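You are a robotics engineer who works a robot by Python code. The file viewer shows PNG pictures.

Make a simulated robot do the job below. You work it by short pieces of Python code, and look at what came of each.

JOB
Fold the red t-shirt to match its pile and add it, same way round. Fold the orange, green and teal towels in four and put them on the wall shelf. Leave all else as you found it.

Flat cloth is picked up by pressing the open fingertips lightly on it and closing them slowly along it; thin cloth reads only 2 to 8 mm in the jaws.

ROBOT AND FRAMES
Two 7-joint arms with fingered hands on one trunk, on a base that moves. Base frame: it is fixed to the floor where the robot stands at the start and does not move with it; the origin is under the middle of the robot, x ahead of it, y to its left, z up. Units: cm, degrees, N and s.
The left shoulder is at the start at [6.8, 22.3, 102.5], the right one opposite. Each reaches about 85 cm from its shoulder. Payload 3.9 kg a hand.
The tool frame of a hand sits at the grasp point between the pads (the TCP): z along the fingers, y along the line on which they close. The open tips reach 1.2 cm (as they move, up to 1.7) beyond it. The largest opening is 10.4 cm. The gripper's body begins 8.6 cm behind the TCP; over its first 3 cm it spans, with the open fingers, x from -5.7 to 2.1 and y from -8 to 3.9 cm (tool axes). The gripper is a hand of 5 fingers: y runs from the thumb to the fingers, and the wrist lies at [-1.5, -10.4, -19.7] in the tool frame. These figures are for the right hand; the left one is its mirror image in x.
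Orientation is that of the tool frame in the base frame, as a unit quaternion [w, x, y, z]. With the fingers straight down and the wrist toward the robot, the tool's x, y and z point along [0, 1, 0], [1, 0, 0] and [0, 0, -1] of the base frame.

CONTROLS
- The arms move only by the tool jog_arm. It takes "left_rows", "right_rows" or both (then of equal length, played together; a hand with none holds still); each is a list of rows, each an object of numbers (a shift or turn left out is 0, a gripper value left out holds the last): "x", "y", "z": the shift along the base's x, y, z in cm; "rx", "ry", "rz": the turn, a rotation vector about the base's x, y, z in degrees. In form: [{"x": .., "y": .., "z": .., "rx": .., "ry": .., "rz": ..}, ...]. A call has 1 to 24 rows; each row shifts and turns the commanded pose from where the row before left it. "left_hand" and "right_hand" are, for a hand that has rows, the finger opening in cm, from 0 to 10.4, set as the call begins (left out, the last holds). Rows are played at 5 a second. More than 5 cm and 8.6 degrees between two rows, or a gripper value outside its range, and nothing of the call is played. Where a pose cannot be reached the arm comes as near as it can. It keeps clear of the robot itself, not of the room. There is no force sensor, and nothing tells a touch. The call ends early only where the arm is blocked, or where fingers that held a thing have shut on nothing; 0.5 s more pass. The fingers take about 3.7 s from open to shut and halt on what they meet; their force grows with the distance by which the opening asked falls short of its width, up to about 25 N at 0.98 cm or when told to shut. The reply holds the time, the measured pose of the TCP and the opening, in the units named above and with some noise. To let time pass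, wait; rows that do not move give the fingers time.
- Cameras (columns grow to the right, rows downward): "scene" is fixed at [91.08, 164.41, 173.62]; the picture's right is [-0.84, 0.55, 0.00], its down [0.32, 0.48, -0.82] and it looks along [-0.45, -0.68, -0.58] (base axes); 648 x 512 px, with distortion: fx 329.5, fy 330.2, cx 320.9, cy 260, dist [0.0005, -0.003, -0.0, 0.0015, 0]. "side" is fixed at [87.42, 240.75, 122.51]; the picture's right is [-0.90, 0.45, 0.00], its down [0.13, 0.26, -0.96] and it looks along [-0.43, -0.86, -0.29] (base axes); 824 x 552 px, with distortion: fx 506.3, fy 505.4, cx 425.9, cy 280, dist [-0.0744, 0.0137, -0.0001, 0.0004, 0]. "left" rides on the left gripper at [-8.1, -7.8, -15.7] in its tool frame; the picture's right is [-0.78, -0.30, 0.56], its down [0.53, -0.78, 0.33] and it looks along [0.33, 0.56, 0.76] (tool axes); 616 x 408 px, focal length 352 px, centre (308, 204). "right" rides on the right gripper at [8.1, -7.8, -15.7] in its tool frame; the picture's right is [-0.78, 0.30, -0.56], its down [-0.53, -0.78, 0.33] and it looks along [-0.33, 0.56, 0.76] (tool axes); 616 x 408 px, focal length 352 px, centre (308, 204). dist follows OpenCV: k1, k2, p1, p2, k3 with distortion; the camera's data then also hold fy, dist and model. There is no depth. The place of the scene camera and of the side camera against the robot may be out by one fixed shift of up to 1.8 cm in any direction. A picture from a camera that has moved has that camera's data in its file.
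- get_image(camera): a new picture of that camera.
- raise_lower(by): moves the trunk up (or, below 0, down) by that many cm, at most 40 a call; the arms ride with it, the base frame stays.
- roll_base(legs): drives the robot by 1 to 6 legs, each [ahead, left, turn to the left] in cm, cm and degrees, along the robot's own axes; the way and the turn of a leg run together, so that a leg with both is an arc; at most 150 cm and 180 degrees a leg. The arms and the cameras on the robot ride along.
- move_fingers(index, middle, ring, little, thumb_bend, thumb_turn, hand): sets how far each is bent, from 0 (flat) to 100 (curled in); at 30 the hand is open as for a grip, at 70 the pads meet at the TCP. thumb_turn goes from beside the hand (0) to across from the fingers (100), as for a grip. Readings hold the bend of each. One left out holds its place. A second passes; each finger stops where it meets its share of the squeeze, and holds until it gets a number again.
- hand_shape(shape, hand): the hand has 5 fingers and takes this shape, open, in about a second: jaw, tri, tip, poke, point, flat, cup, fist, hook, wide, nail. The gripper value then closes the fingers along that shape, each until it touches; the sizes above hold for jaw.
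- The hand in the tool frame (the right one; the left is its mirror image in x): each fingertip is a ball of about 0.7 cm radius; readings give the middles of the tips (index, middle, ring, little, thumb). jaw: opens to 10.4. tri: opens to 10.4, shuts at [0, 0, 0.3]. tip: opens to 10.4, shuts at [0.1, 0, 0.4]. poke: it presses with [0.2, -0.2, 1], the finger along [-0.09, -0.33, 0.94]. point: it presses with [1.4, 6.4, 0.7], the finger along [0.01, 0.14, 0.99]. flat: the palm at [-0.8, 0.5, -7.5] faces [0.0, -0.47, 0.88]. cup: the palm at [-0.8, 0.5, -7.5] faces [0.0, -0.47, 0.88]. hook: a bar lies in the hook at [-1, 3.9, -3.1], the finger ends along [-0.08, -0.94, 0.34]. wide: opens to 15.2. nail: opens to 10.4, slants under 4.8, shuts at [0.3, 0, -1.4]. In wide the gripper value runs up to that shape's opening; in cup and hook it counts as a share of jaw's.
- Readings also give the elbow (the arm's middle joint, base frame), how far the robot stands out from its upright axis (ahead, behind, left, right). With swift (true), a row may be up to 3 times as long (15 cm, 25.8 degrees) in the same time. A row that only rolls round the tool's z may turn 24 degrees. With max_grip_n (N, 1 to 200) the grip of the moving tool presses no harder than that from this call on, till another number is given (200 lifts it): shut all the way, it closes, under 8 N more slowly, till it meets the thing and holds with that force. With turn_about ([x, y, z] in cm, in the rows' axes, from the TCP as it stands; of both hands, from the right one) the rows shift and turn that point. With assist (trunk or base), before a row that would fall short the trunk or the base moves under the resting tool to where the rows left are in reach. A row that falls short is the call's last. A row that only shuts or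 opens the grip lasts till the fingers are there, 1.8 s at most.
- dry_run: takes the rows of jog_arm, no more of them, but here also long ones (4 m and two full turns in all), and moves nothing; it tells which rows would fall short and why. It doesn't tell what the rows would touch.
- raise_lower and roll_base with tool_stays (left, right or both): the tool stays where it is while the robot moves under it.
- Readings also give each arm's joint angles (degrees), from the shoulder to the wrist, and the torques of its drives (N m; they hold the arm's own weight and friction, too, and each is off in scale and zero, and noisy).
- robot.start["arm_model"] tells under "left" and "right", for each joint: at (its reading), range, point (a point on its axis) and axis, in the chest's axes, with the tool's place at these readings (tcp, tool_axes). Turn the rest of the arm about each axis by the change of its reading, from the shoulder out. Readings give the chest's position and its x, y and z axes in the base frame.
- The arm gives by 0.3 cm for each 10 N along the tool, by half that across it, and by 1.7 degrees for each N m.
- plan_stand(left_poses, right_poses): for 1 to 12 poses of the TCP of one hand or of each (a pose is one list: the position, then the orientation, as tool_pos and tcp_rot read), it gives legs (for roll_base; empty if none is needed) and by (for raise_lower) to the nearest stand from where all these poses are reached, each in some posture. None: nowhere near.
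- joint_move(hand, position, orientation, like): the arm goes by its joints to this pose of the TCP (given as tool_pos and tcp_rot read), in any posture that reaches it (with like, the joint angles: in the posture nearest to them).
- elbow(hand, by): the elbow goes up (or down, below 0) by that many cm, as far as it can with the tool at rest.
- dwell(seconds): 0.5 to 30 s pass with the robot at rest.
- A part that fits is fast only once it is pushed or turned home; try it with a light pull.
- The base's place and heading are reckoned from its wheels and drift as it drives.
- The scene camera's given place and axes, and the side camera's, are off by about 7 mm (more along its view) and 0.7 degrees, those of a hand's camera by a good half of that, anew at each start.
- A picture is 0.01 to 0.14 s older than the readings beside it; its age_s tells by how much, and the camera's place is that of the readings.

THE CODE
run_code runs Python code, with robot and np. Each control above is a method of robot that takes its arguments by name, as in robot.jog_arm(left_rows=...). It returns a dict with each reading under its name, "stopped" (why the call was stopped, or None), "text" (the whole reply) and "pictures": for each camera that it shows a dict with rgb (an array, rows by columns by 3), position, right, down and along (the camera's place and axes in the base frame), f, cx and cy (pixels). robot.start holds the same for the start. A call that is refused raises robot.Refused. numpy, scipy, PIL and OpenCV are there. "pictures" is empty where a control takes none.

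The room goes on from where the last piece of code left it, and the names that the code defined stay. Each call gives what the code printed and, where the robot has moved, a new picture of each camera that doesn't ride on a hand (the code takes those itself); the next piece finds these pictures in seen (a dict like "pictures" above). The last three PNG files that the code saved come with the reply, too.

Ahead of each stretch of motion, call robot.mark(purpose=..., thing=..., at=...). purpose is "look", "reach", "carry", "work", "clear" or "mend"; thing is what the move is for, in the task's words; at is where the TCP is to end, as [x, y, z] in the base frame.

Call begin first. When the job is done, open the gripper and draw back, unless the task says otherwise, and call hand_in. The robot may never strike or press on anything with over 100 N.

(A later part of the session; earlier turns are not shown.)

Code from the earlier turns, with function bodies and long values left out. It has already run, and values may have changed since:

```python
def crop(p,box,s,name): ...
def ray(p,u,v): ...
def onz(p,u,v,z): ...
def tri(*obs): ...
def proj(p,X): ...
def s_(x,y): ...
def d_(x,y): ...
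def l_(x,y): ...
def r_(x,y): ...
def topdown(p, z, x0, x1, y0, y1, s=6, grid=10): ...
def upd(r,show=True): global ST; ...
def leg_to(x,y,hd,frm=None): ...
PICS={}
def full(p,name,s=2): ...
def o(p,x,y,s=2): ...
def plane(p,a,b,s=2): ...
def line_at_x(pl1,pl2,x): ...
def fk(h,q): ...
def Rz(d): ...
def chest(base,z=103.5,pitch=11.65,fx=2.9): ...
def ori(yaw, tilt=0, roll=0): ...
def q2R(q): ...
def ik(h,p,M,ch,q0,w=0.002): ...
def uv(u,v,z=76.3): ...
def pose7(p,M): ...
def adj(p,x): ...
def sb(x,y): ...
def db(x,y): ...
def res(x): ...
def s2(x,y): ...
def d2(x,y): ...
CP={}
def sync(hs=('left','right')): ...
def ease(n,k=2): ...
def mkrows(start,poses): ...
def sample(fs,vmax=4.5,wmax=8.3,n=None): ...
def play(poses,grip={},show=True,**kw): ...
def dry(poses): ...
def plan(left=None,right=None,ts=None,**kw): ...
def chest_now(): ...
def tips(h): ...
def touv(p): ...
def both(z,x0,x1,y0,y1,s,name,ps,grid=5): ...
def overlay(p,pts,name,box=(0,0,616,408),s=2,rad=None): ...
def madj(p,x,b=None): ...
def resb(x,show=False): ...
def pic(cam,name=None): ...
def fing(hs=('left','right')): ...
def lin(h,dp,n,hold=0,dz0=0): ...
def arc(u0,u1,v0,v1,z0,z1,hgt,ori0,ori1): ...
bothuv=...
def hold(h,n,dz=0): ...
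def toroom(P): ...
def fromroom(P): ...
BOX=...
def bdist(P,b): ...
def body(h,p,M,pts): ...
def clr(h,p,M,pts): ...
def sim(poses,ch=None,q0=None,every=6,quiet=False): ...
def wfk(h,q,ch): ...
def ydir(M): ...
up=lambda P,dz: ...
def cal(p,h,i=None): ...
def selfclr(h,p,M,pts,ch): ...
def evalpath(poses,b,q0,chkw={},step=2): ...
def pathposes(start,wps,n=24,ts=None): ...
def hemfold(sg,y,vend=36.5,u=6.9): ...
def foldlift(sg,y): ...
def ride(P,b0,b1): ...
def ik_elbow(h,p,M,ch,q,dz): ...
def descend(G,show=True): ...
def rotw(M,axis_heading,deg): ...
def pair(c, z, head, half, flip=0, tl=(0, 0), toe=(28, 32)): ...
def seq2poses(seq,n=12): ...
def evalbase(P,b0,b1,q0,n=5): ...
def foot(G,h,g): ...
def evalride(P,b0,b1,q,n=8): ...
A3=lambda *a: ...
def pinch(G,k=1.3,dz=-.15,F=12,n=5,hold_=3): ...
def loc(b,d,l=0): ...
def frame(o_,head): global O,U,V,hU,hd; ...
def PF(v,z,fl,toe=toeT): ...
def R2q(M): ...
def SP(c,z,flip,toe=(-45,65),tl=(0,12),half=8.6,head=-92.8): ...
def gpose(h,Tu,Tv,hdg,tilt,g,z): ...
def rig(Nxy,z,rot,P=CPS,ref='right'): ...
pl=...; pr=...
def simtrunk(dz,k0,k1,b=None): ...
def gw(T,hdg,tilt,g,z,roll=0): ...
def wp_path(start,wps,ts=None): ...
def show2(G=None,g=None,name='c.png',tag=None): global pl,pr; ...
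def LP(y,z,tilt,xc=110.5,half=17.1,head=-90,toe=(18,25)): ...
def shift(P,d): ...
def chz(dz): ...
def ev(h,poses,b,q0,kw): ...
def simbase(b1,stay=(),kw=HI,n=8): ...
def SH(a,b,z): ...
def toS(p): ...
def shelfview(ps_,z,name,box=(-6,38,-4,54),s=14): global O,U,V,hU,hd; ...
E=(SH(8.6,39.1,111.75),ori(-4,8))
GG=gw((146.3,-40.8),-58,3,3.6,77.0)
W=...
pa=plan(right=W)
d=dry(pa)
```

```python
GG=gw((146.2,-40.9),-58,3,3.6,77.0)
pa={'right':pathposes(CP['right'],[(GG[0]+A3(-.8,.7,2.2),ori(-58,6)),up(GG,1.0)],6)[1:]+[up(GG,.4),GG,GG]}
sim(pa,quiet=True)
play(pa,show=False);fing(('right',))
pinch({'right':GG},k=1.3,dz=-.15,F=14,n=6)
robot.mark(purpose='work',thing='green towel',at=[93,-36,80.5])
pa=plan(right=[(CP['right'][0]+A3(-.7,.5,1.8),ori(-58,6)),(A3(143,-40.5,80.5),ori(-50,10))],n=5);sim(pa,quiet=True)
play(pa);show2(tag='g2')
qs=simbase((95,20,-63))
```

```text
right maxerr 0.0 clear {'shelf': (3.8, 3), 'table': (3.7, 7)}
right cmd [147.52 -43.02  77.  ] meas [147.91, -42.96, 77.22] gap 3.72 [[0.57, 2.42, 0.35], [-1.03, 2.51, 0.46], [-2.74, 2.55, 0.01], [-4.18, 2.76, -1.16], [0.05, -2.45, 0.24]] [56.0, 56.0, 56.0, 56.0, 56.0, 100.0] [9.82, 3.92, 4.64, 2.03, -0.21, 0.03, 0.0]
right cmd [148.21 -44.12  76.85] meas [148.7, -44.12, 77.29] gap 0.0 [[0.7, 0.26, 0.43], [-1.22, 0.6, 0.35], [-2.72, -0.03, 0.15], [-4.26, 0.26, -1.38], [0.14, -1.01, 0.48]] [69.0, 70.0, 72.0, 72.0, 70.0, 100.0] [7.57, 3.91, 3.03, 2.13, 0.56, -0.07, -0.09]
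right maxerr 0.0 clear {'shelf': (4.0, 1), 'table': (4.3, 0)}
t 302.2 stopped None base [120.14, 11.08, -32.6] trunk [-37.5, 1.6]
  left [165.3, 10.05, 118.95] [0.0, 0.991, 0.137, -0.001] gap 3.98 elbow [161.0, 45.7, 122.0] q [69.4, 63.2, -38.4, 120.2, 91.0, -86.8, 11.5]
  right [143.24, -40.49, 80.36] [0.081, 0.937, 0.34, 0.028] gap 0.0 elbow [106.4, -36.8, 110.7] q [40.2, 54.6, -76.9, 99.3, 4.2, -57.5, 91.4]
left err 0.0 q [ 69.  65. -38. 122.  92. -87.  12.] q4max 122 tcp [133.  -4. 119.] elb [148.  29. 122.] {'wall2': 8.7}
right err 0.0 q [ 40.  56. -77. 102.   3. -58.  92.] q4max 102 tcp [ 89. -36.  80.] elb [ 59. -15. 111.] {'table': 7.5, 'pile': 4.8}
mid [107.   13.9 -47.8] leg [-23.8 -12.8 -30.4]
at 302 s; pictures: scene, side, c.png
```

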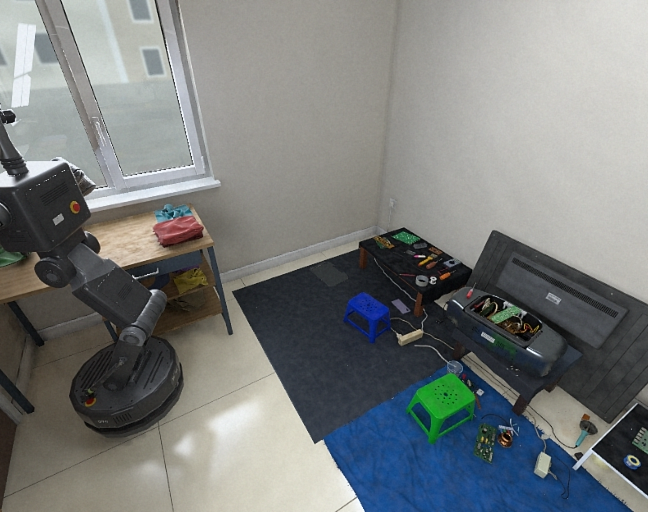

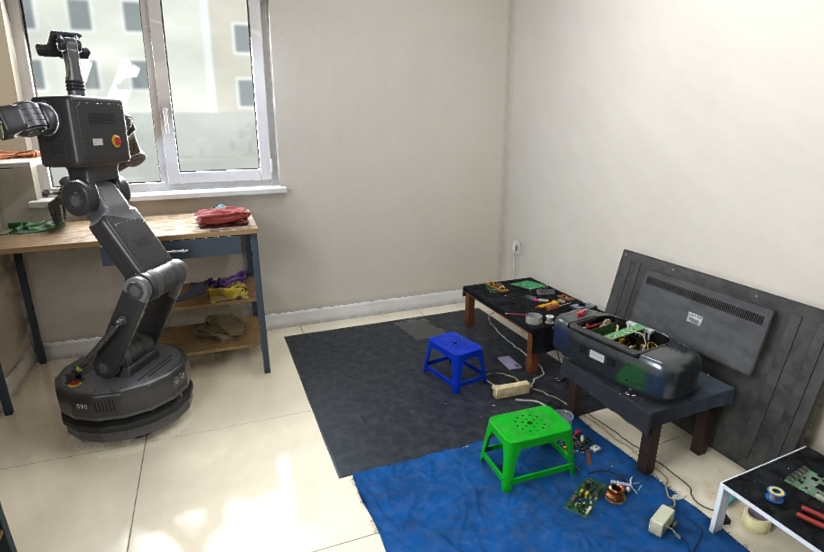

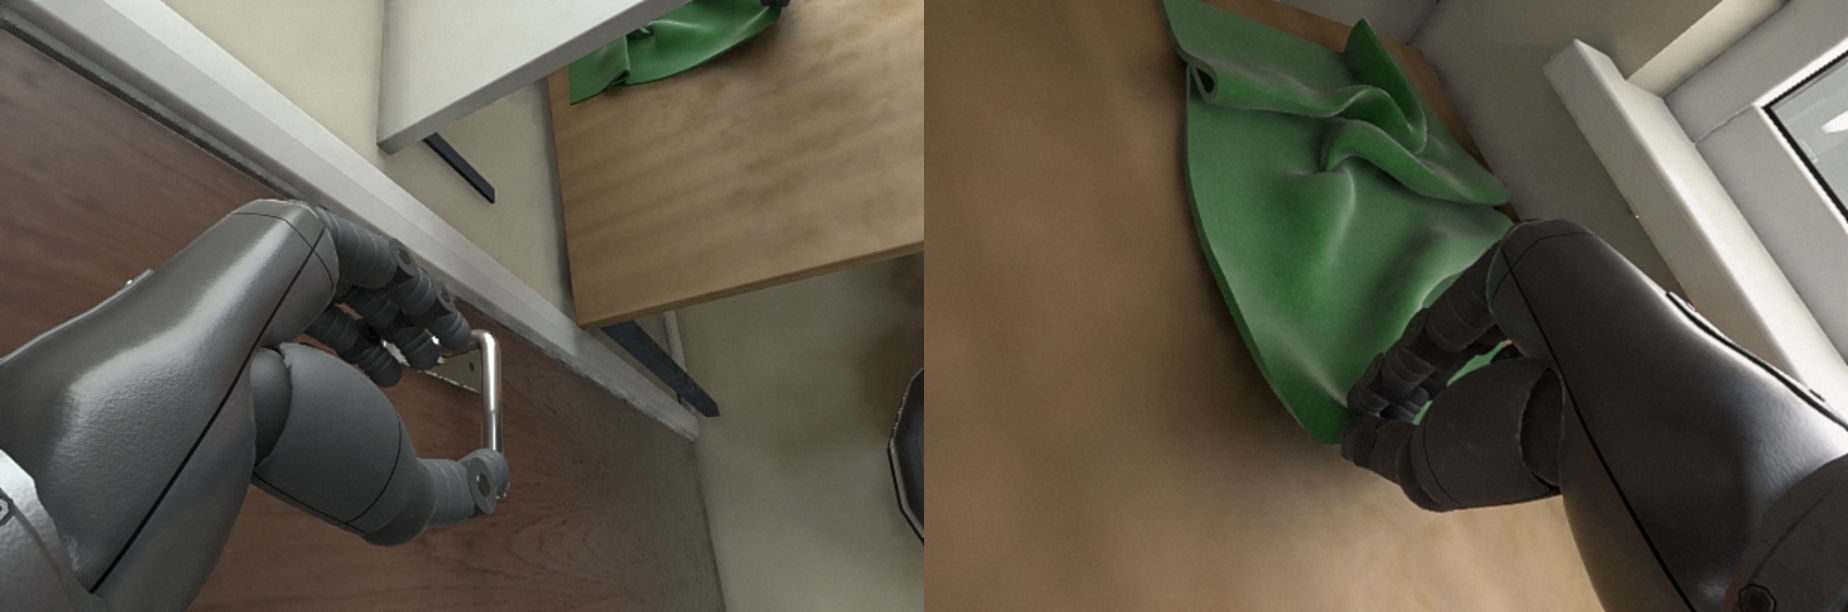

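```python
bG=(96,21,-62)
qs=simbase(bG)
r=robot.roll_base(legs=[leg_to(*bG)]);upd(r);sync()
show2(tag='g3');both(76.5,80,150,-62,-10,11,'a.png',[pl,pr])
```

```text
left err 0.0 q [ 69.  65. -38. 122.  92. -87.  12.] q4max 122 tcp [135.  -2. 119.] elb [149.  31. 122.] {'wall2': 8.6}
right err 0.0 q [ 40.  56. -77. 102.   3. -58.  92.] q4max 102 tcp [ 91. -35.  81.] elb [ 60. -14. 111.] {'table': 7.5, 'pile': 5.7}
mid [107.4  14.5 -47.3] leg [-23.9 -11.1 -29.4]
t 304.6 stopped None base [95.87, 21.36, -61.6] trunk [-37.5, 1.6]
  left [134.81, -2.08, 119.01] [0.0, 0.993, -0.117, -0.001] gap 3.98 elbow [148.5, 31.0, 122.0] q [69.4, 63.2, -38.4, 120.2, 91.0, -86.8, 11.5]
  right [90.97, -35.51, 80.38] [0.085, 0.992, 0.094, 0.008] gap 0.0 elbow [60.6, -14.4, 110.7] q [40.1, 54.7, -76.9, 99.4, 4.2, -57.5, 91.4]
at 305 s; pictures: scene, side, c.png, a.png
```

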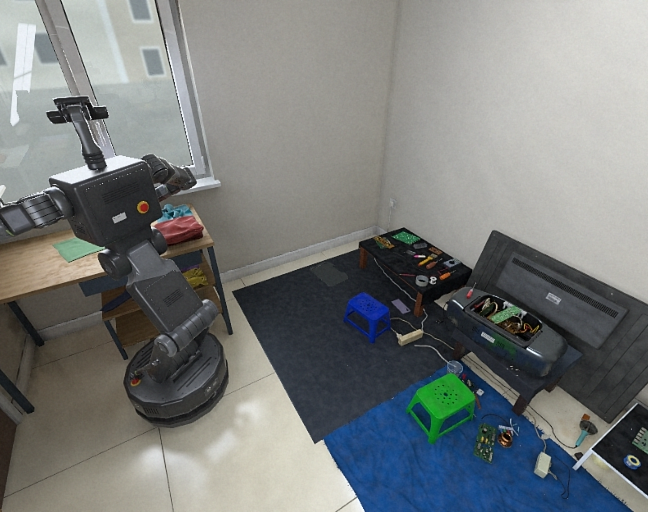

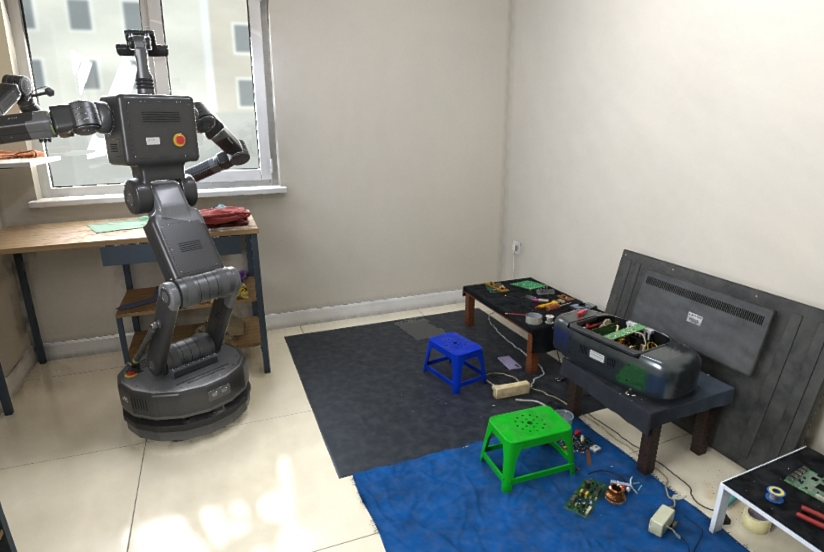

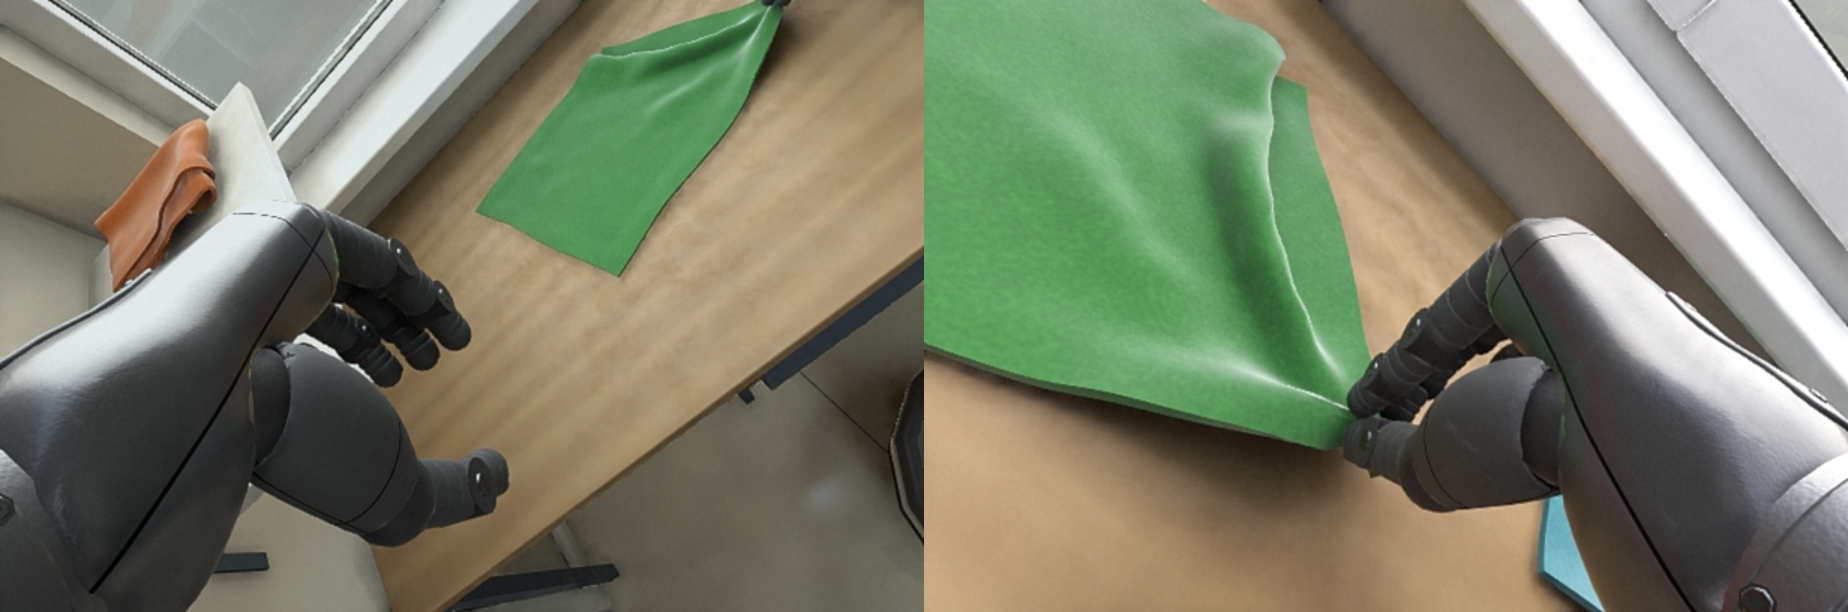

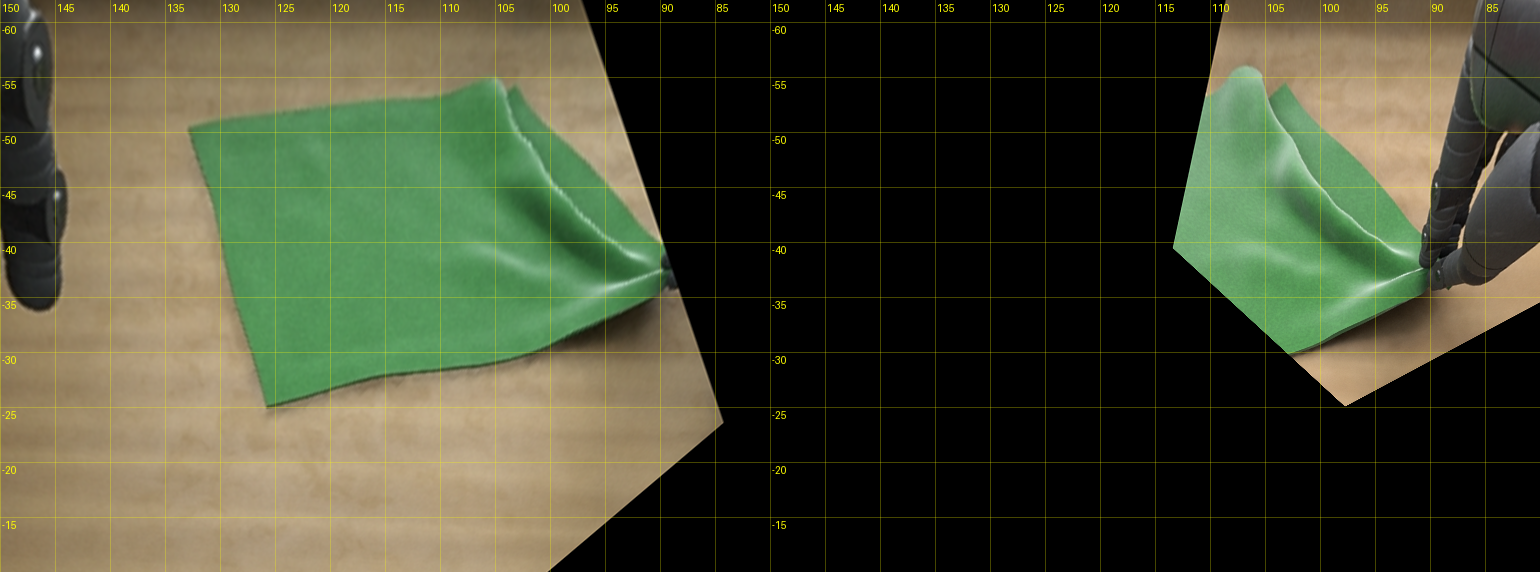

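```python
GL=gw((124.6,-25.2),-102,3,3.6,77.0)
pa=plan(left=[(A3(127,-16,108),ori(-104,4)),(A3(124.5,-25,92),ori(-102,3)),up(GL,4.5)]);d=dry(pa);sim(pa,quiet=True)
if 'every row' in d['text']:
    robot.mark(purpose='reach',thing='green towel',at=GL[0].tolist())
    play(pa,grip={'left':3.6});show2({'left':GL},{'left':3.6},tag='g4');both(76.5,110,137,-42,-18,28,'a.png',[pl])
```

```text
14 rows: every row is in reach
left fingertips at the last pose, as now bent (base frame): [[123.1, -30.2, 81.2], [124.7, -30.6, 81.2], [126.4, -31.0, 81.6], [127.8, -31.4, 82.8], [124.8, -25.0, 81.0]]
left maxerr 0.0 clear {}
t 308.4 stopped None base [95.87, 21.36, -61.6] trunk [-37.5, 1.6]
  left [124.19, -27.7, 81.44] [0.024, 0.994, -0.104, -0.001] gap 3.6 elbow [134.0, 12.6, 105.8] q [49.2, 15.8, -65.1, 65.2, 47.2, -43.1, 4.0]
  right [91.0, -35.64, 80.3] [0.085, 0.992, 0.094, 0.008] gap 0.0 elbow [60.6, -14.4, 110.7] q [40.2, 54.7, -76.9, 99.6, 4.2, -57.6, 91.4]
at 308 s; pictures: scene, side, c.png, a.png
```

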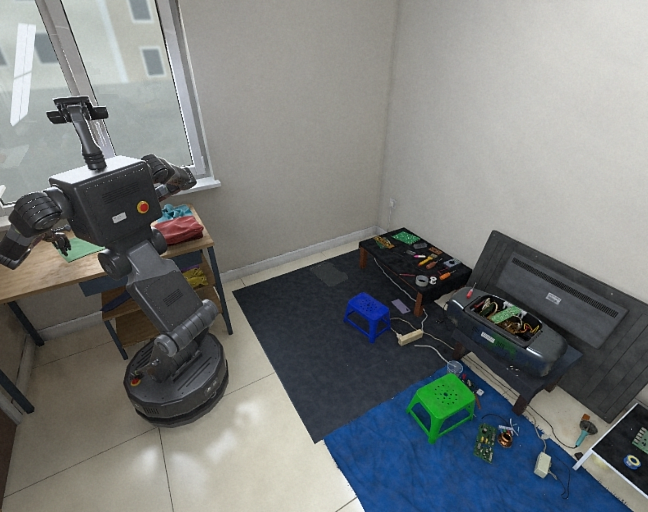

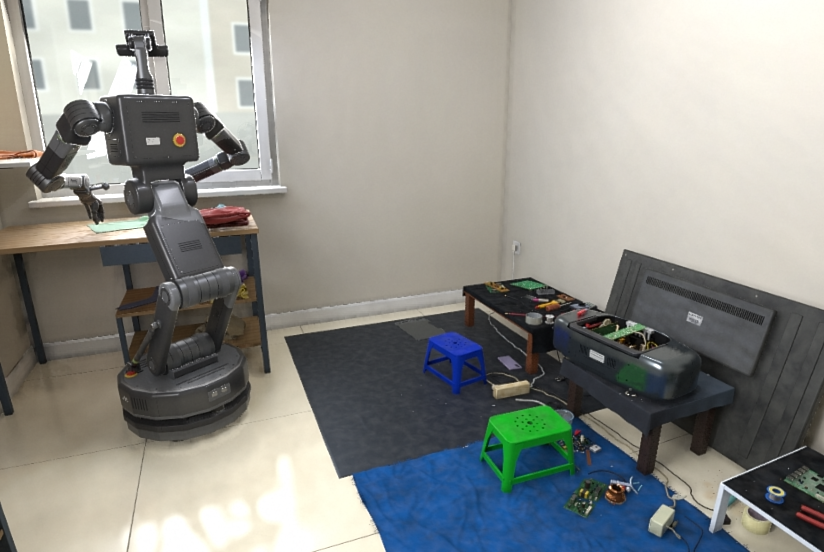

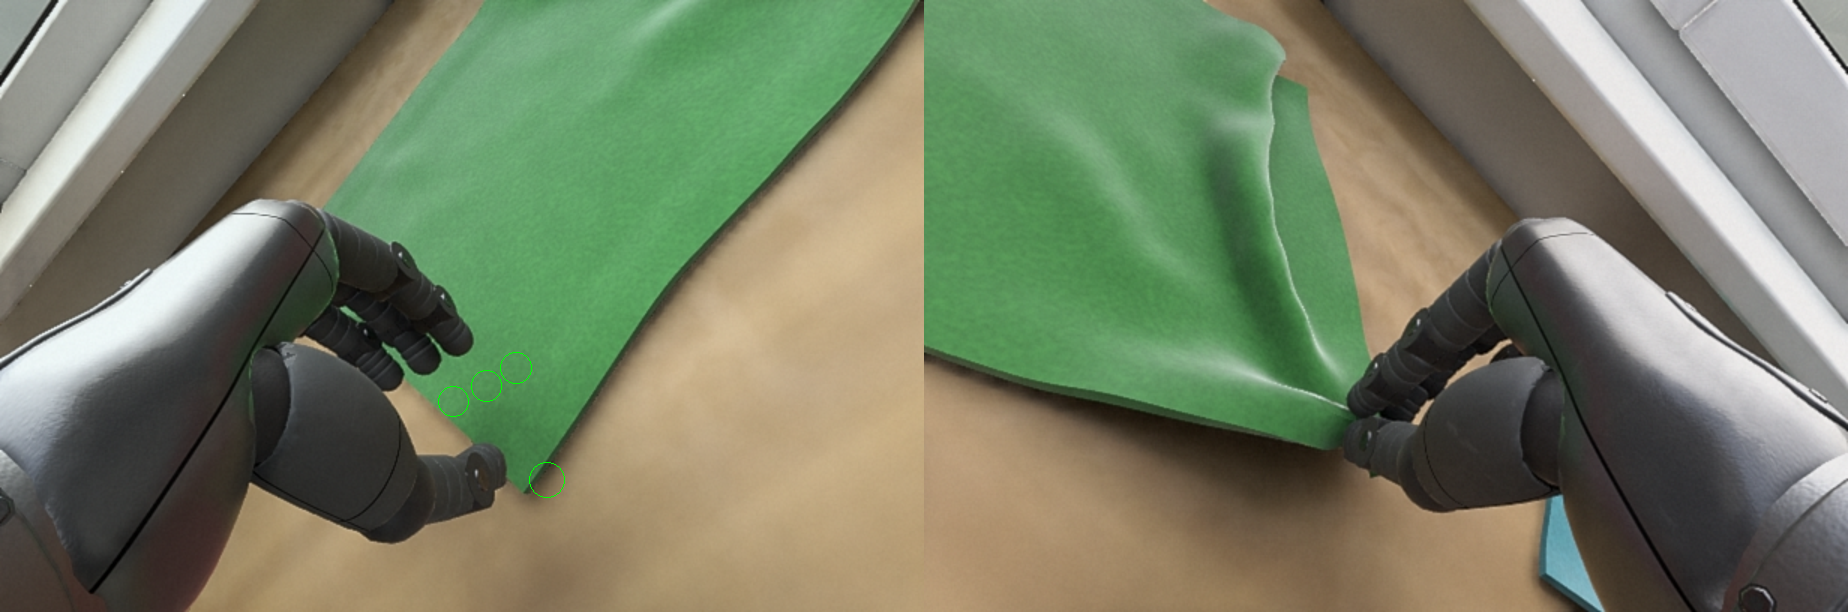

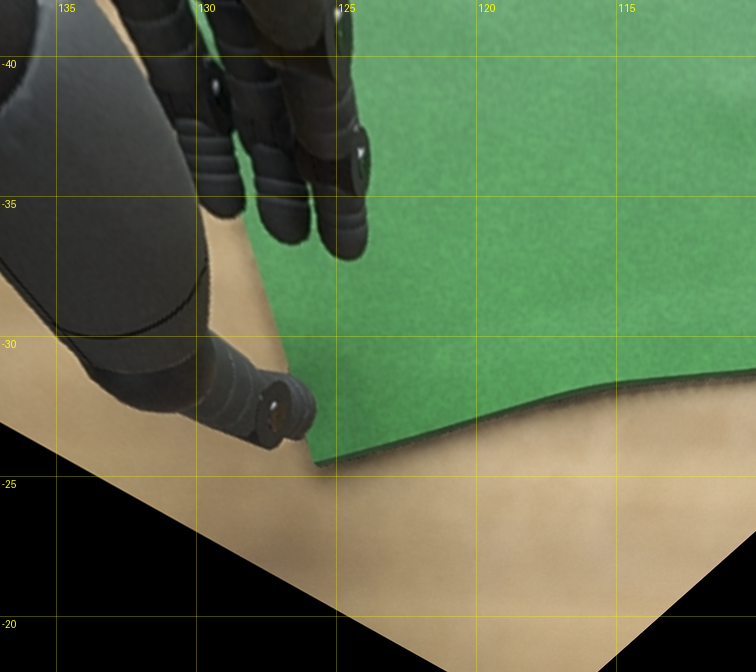

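```python
GL=gw((124.7,-25.45),-102,3,3.6,77.0)
descend({'left':GL},show=False)
pinch({'left':GL},k=1.3,dz=-.15,F=14,n=6)
def LP(c,z,tilt,head=-80,half=16.9,toe=(24,28)): return pair(c,z,head,half,-tilt,(0,0),toe)
S1=LP((108,-31.5),86,4,head=-79,half=16.8)
robot.mark(purpose='work',thing='green towel',at=LP((110,-26),106,8)['right'][0].tolist())
pa=plan(left=[up(CP['left'],3),S1['left']],right=[S1['right']],n=6);d=dry(pa);sim(pa,quiet=True)
play(pa);show2(tag='g5')
```

```text
left cmd [123.91 -29.17  76.85] meas [124.01, -29.44, 77.39] gap 0.0 [[-0.7, 0.32, 0.42], [1.13, 0.4, 0.39], [2.78, 0.11, 0.07], [4.18, 0.18, -1.17], [-0.03, -1.32, 0.36]] [70.0, 71.0, 71.0, 72.0, 67.0, 100.0] [11.68, -1.39, 1.48, 1.02, -0.12, -0.18, 0.33]
6 rows: every row is in reach
left fingertips at the last pose, as now bent (base frame): [[123.8, -28.5, 85.5], [125.6, -29.0, 85.6], [127.3, -29.1, 85.9], [128.6, -29.4, 87.3], [124.8, -27.1, 85.6]]
right fingertips at the last pose, as now bent (base frame): [[92.2, -34.8, 85.6], [91.2, -36.0, 85.6], [89.5, -36.4, 86.0], [88.4, -37.4, 87.5], [90.8, -34.1, 85.6]]
left maxerr 0.0 clear {'table': (4.1, 0)}
right maxerr 0.0 clear {'table': (7.7, 0), 'pile': (6.4, 0)}
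t 314.8 stopped None base [95.87, 21.36, -61.6] trunk [-37.5, 1.6]
  left [124.57, -28.38, 85.96] [0.034, 0.993, -0.114, 0.011] gap 0.0 elbow [135.5, 12.3, 107.4] q [52.5, 17.9, -65.0, 70.7, 47.4, -47.4, 5.7]
  right [91.55, -34.73, 86.01] [0.035, 0.943, 0.332, -0.006] gap 0.0 elbow [57.7, -15.4, 116.8] q [53.7, 64.3, -83.3, 104.2, 31.4, -39.6, 54.3]
at 315 s; pictures: scene, side, c.png
```

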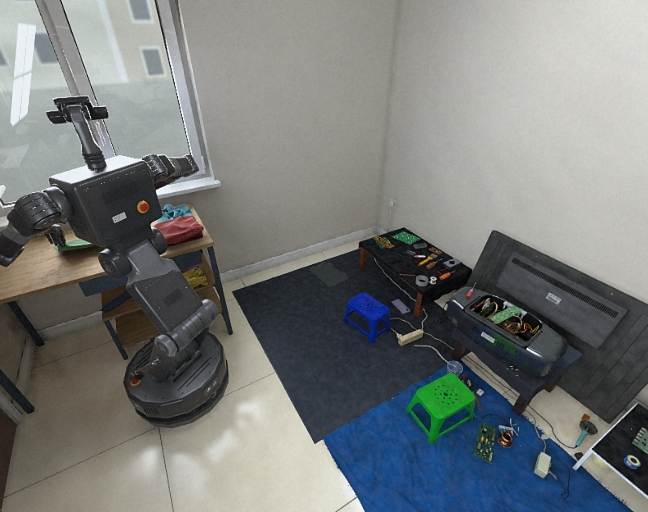

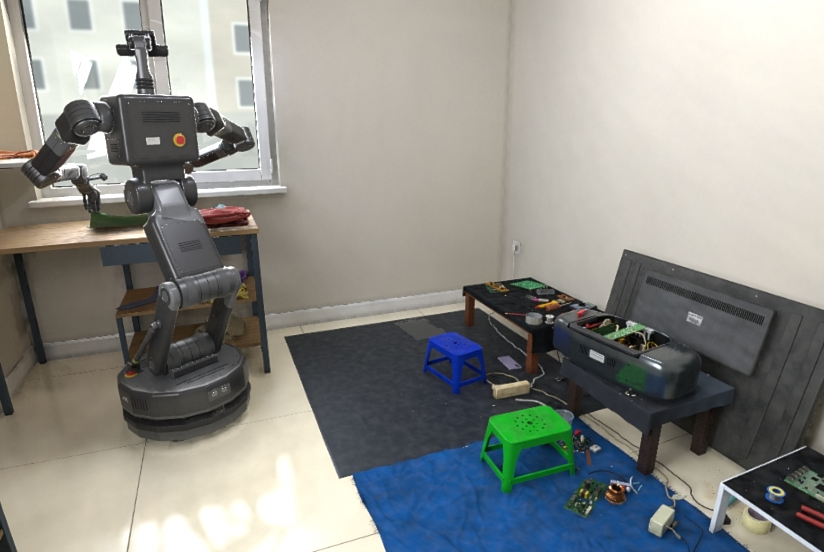

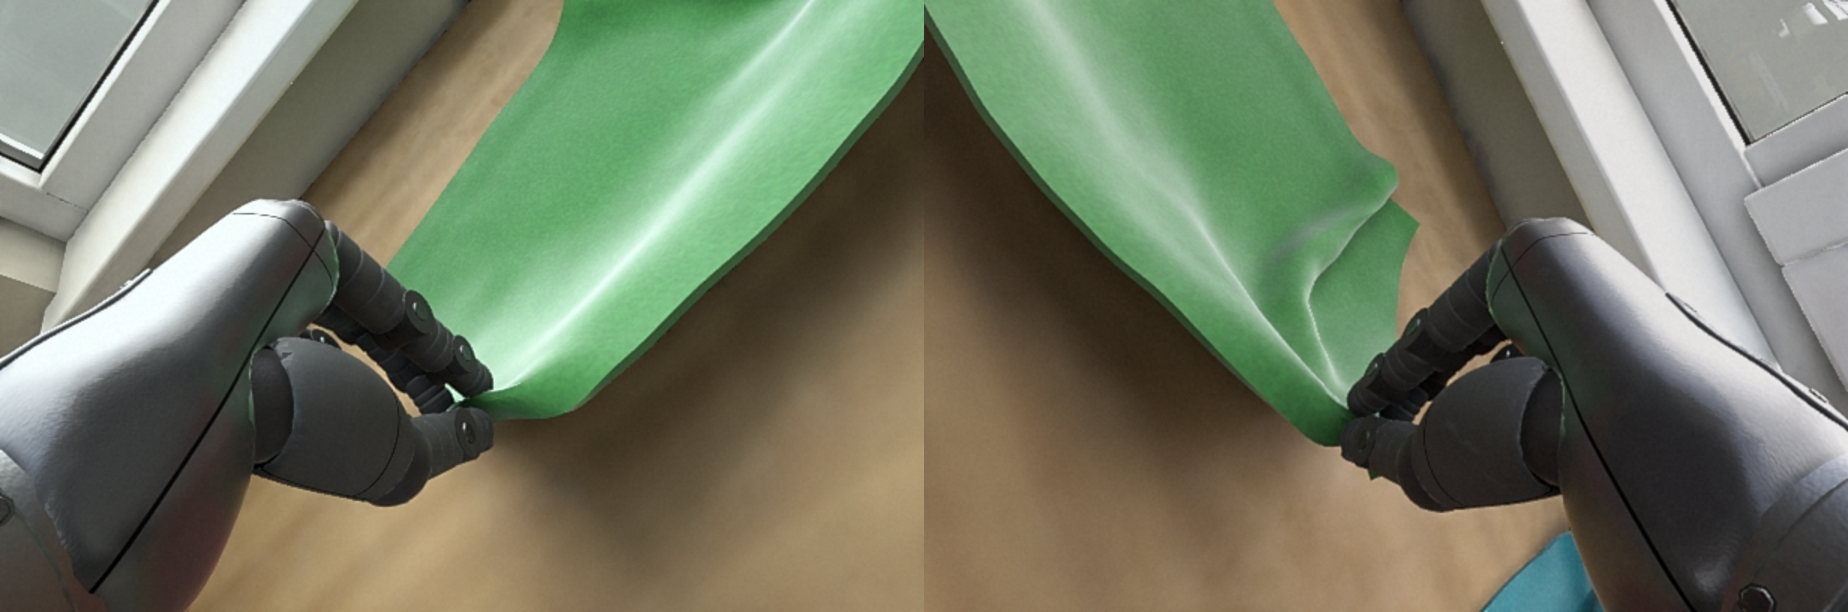

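```python
seq=[LP((109,-29),95,6,half=17.2),LP((109.5,-26),105,8,half=17.4)]
pa=plan(left=[s['left'] for s in seq],right=[s['right'] for s in seq],vmax=3.0)
d=dry(pa);sim(pa,quiet=True)
if 'every row' in d['text']:
    play(pa)
    show2(tag='g6');pd=pic('side');ps=pic('scene')
    crop(pd,(60,140,220,250),6,'b.png')
```

```text
9 rows: every row is in reach
left fingertips at the last pose, as now bent (base frame): [[126.0, -23.2, 104.5], [127.7, -23.7, 104.7], [129.5, -23.7, 105.0], [130.7, -24.1, 106.4], [127.1, -21.9, 104.5]]
right fingertips at the last pose, as now bent (base frame): [[93.0, -29.2, 104.6], [92.0, -30.3, 104.7], [90.3, -30.7, 105.1], [89.2, -31.6, 106.6], [91.7, -28.3, 104.5]]
left maxerr 0.0 clear {'shelf': (7.9, 3)}
right maxerr 0.0 clear {}
t 317.2 stopped None base [95.87, 21.36, -61.6] trunk [-37.5, 1.6]
  left [126.81, -23.05, 105.0] [0.068, 0.99, -0.12, 0.022] gap 0.0 elbow [142.4, 15.7, 114.0] q [63.0, 32.2, -57.6, 99.3, 55.2, -66.9, 14.1]
  right [92.44, -29.07, 104.98] [0.068, 0.943, 0.324, -0.013] gap 0.0 elbow [54.6, -14.3, 122.9] q [70.2, 73.7, -73.5, 131.1, 47.4, -65.5, 53.3]
at 319 s; pictures: scene, side, c.png, b.png
```

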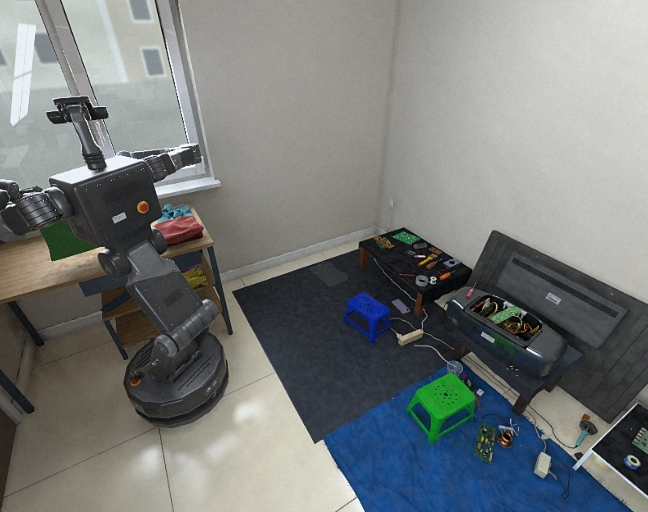

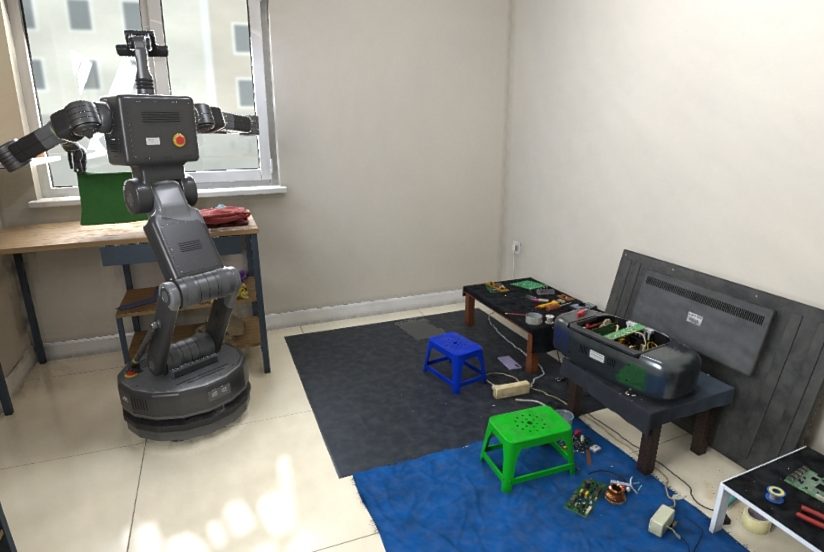

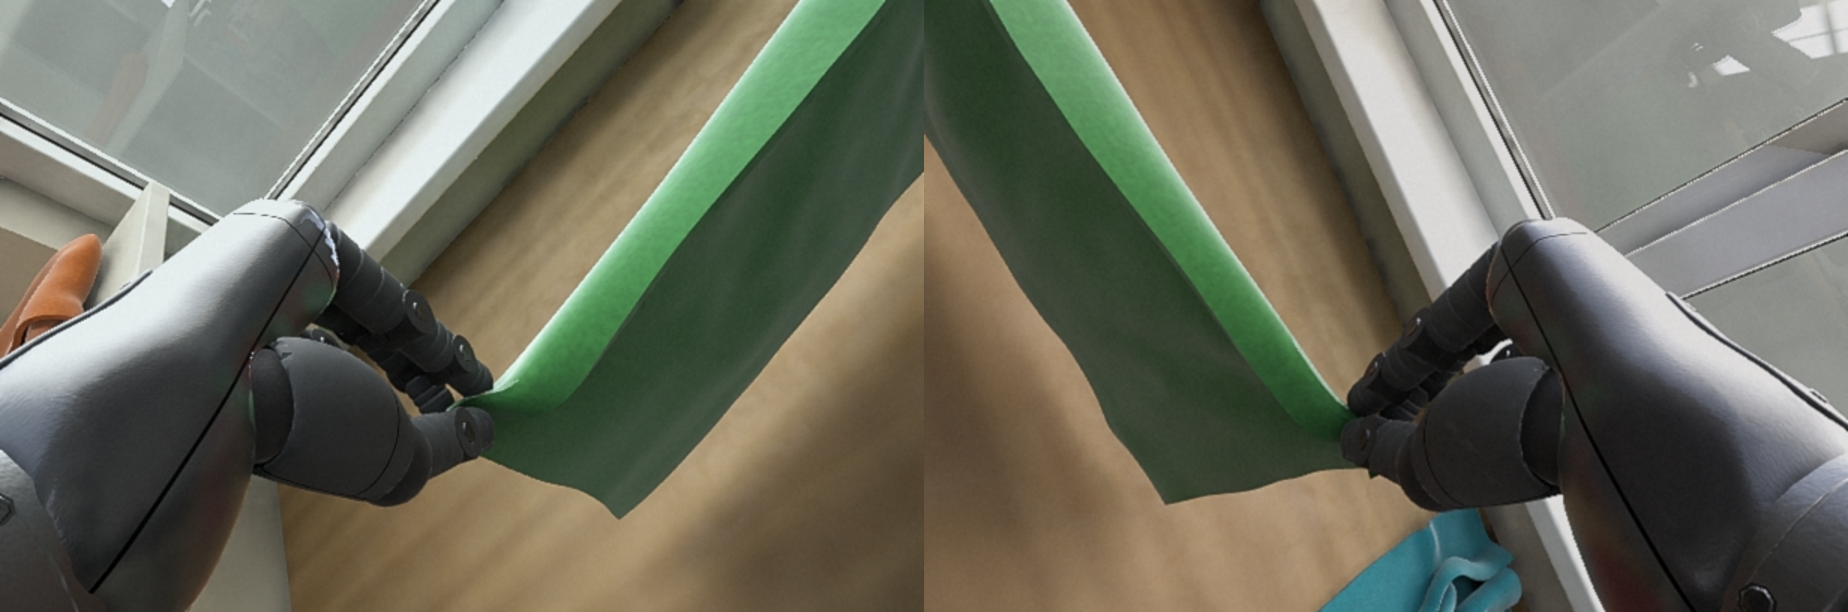

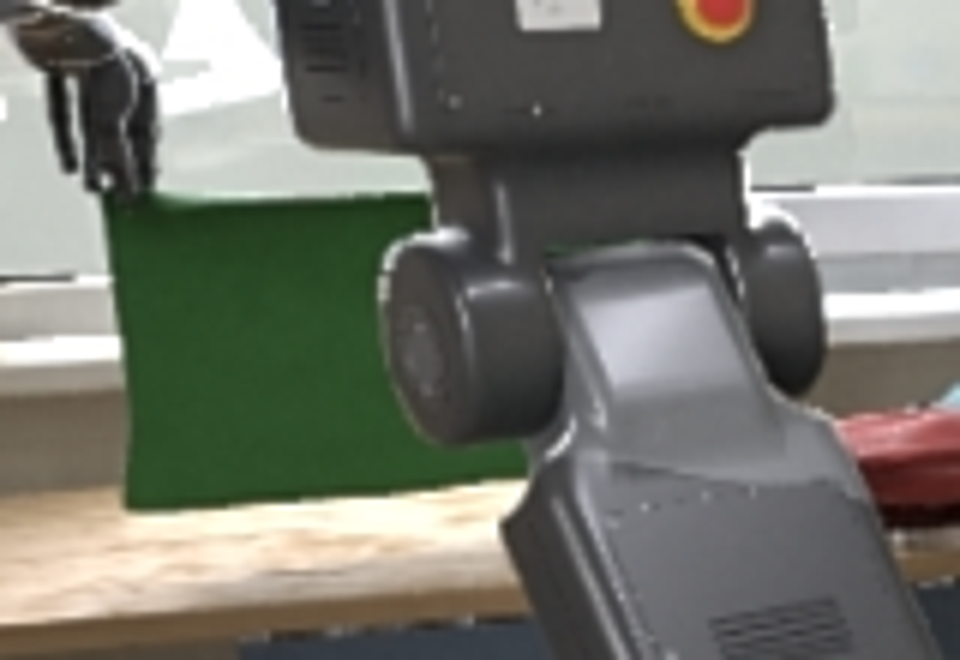

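```python
print(tri((pd,80.7,224.5),o(pl,620,518,1.5)))
for z in (79.5,80.5):print(onz(*o(pr,1166-924,503,1.5),z),onz(*o(pl,620,518,1.5),z))
frame((109.5,-26),-80)
def LV(u,v,z,tilt,head=-80,half=17.75): return LP(uv(u,v)[:2],z,tilt,head,half)
seq=[LV(0,-.5,102,8),LV(0,1.8,98.8,9),LV(0,8,93,12),LV(0,14.3,87.5,13),LV(0,11.5,85,9),LV(0,7,82.8,6)]
pa=plan(left=[s['left'] for s in seq],right=[s['right'] for s in seq],vmax=2.5)
d=dry(pa);sim(pa,every=4)
```

```text
(array([131.6, -25.6,  79.3]), [0.37, 0.37])
[ 91.79580559 -30.65226644  79.5       ] [131.94953035 -25.5688755   79.5       ]
[ 91.84777353 -30.28064541  80.5       ] [131.65335749 -25.20496608  80.5       ]
18 rows: every row is in reach
left fingertips at the last pose, as now bent (base frame): [[127.6, -30.0, 82.3], [129.3, -30.6, 82.4], [131.0, -30.6, 82.7], [132.3, -31.0, 84.1], [128.6, -28.7, 82.3]]
right fingertips at the last pose, as now bent (base frame): [[93.9, -36.1, 82.4], [92.8, -37.2, 82.4], [91.2, -37.7, 82.8], [90.1, -38.6, 84.3], [92.6, -35.3, 82.3]]
  l 0 [127. -23. 104.] q [ 63.  32. -58. 100.  55. -67.  14.] err 0.0 elb [142.  16. 114.] wr [130. -10. 123.]
  l 4 [127. -25.  98.] q [ 58.  30. -60.  91.  51. -57.  10.] err 0.0 elb [141.  16. 111.] wr [131. -13. 116.]
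  l 8 [128. -31.  92.] q [ 57.  21. -62.  71.  51. -45.   0.] err 0.0 elb [137.  12. 110.] wr [132. -18. 110.]
  l 12 [129. -37.  87.] q [ 59.   7. -61.  41.  63. -34. -22.] err 0.0 elb [131.   7. 110.] wr [133. -23. 104.]
  l 16 [128. -30.  83.] q [ 53.  15. -64.  57.  56. -39.  -9.] err 0.0 elb [134.  11. 107.] wr [132. -18. 102.]
  l 17 [128. -30.  83.] q [ 52.  16. -64.  59.  55. -40.  -8.] err 0.0 elb [135.  12. 107.] wr [132. -18. 101.]
left maxerr 0.0 clear {'shelf': (4.3, 11)}
  r 0 [ 92. -29. 104.] q [ 69.  74. -74. 132.  47. -64.  54.] err 0.0 elb [ 54. -14. 123.] wr [ 84. -19. 123.]
  r 4 [ 92. -32.  98.] q [ 62.  72. -78. 124.  35. -55.  56.] err 0.0 elb [ 55. -14. 121.] wr [ 84. -21. 116.]
  r 8 [ 94. -38.  92.] q [ 58.  65. -80. 108.  28. -45.  56.] err 0.0 elb [ 58. -16. 118.] wr [ 85. -26. 110.]
  r 12 [ 94. -43.  87.] q [ 57.  56. -82.  90.  28. -35.  52.] err 0.0 elb [ 62. -18. 115.] wr [ 86. -32. 104.]
  r 16 [ 93. -36.  83.] q [ 51.  59. -82.  97.  25. -38.  58.] err 0.0 elb [ 60. -16. 114.] wr [ 85. -27. 102.]
  r 17 [ 93. -36.  83.] q [ 50.  59. -82.  98.  25. -38.  58.] err 0.0 elb [ 60. -16. 114.] wr [ 85. -27. 102.]
right maxerr 0.0 clear {}
at 321 s; pictures: scene, side
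```

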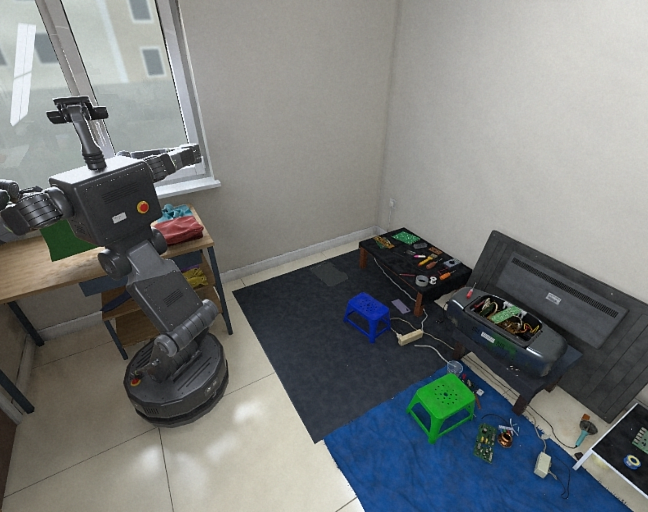

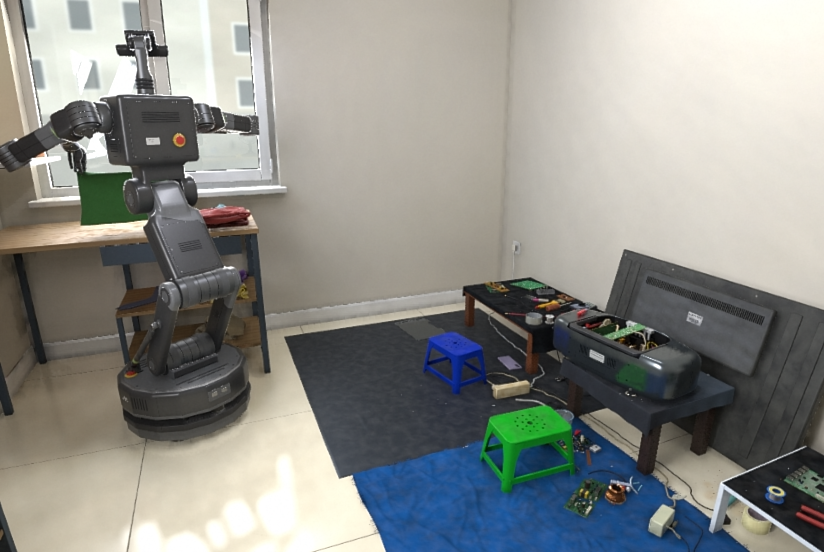

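```python
seq=[LV(-.5,-1.5,102.3,8),LV(-.8,1.0,99.2,9),LV(-1,7.5,93.3,12),LV(-1,14.3,87.5,13),LV(-1,11.5,85,9),LV(-1,7,82.5,6)]
pa=plan(left=[s['left'] for s in seq],right=[s['right'] for s in seq],vmax=2.4)
d=dry(pa);sim(pa,quiet=True)
if 'every row' in d['text']:
    robot.mark(purpose='work',thing='green towel',at=LV(0,4,78,3)['right'][0].tolist())
    play(pa);show2(tag='g7');bothuv([pl,pr],76.6,'a.png',box=(-26,26,-6,22),s=15)
```

```text
20 rows: every row is in reach
left fingertips at the last pose, as now bent (base frame): [[126.6, -30.2, 82.0], [128.3, -30.7, 82.1], [130.1, -30.7, 82.5], [131.3, -31.1, 83.8], [127.6, -28.9, 82.0]]
right fingertips at the last pose, as now bent (base frame): [[92.9, -36.3, 82.1], [91.8, -37.4, 82.1], [90.2, -37.8, 82.5], [89.1, -38.8, 84.0], [91.6, -35.5, 82.0]]
left maxerr 0.0 clear {'shelf': (5.3, 13)}
right maxerr 0.0 clear {'pile': (7.7, 19)}
t 326.0 stopped None base [95.87, 21.36, -61.6] trunk [-37.5, 1.6]
  left [127.31, -30.07, 82.41] [0.048, 0.991, -0.122, 0.015] gap 0.0 elbow [134.2, 11.4, 107.1] q [52.4, 15.1, -65.2, 58.0, 54.7, -38.7, -6.7]
  right [92.3, -36.18, 82.51] [0.052, 0.944, 0.325, -0.01] gap 0.0 elbow [59.5, -15.8, 114.7] q [50.7, 59.8, -83.7, 97.4, 23.8, -36.5, 59.2]
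at 326 s; pictures: scene, side, c.png, a.png
```

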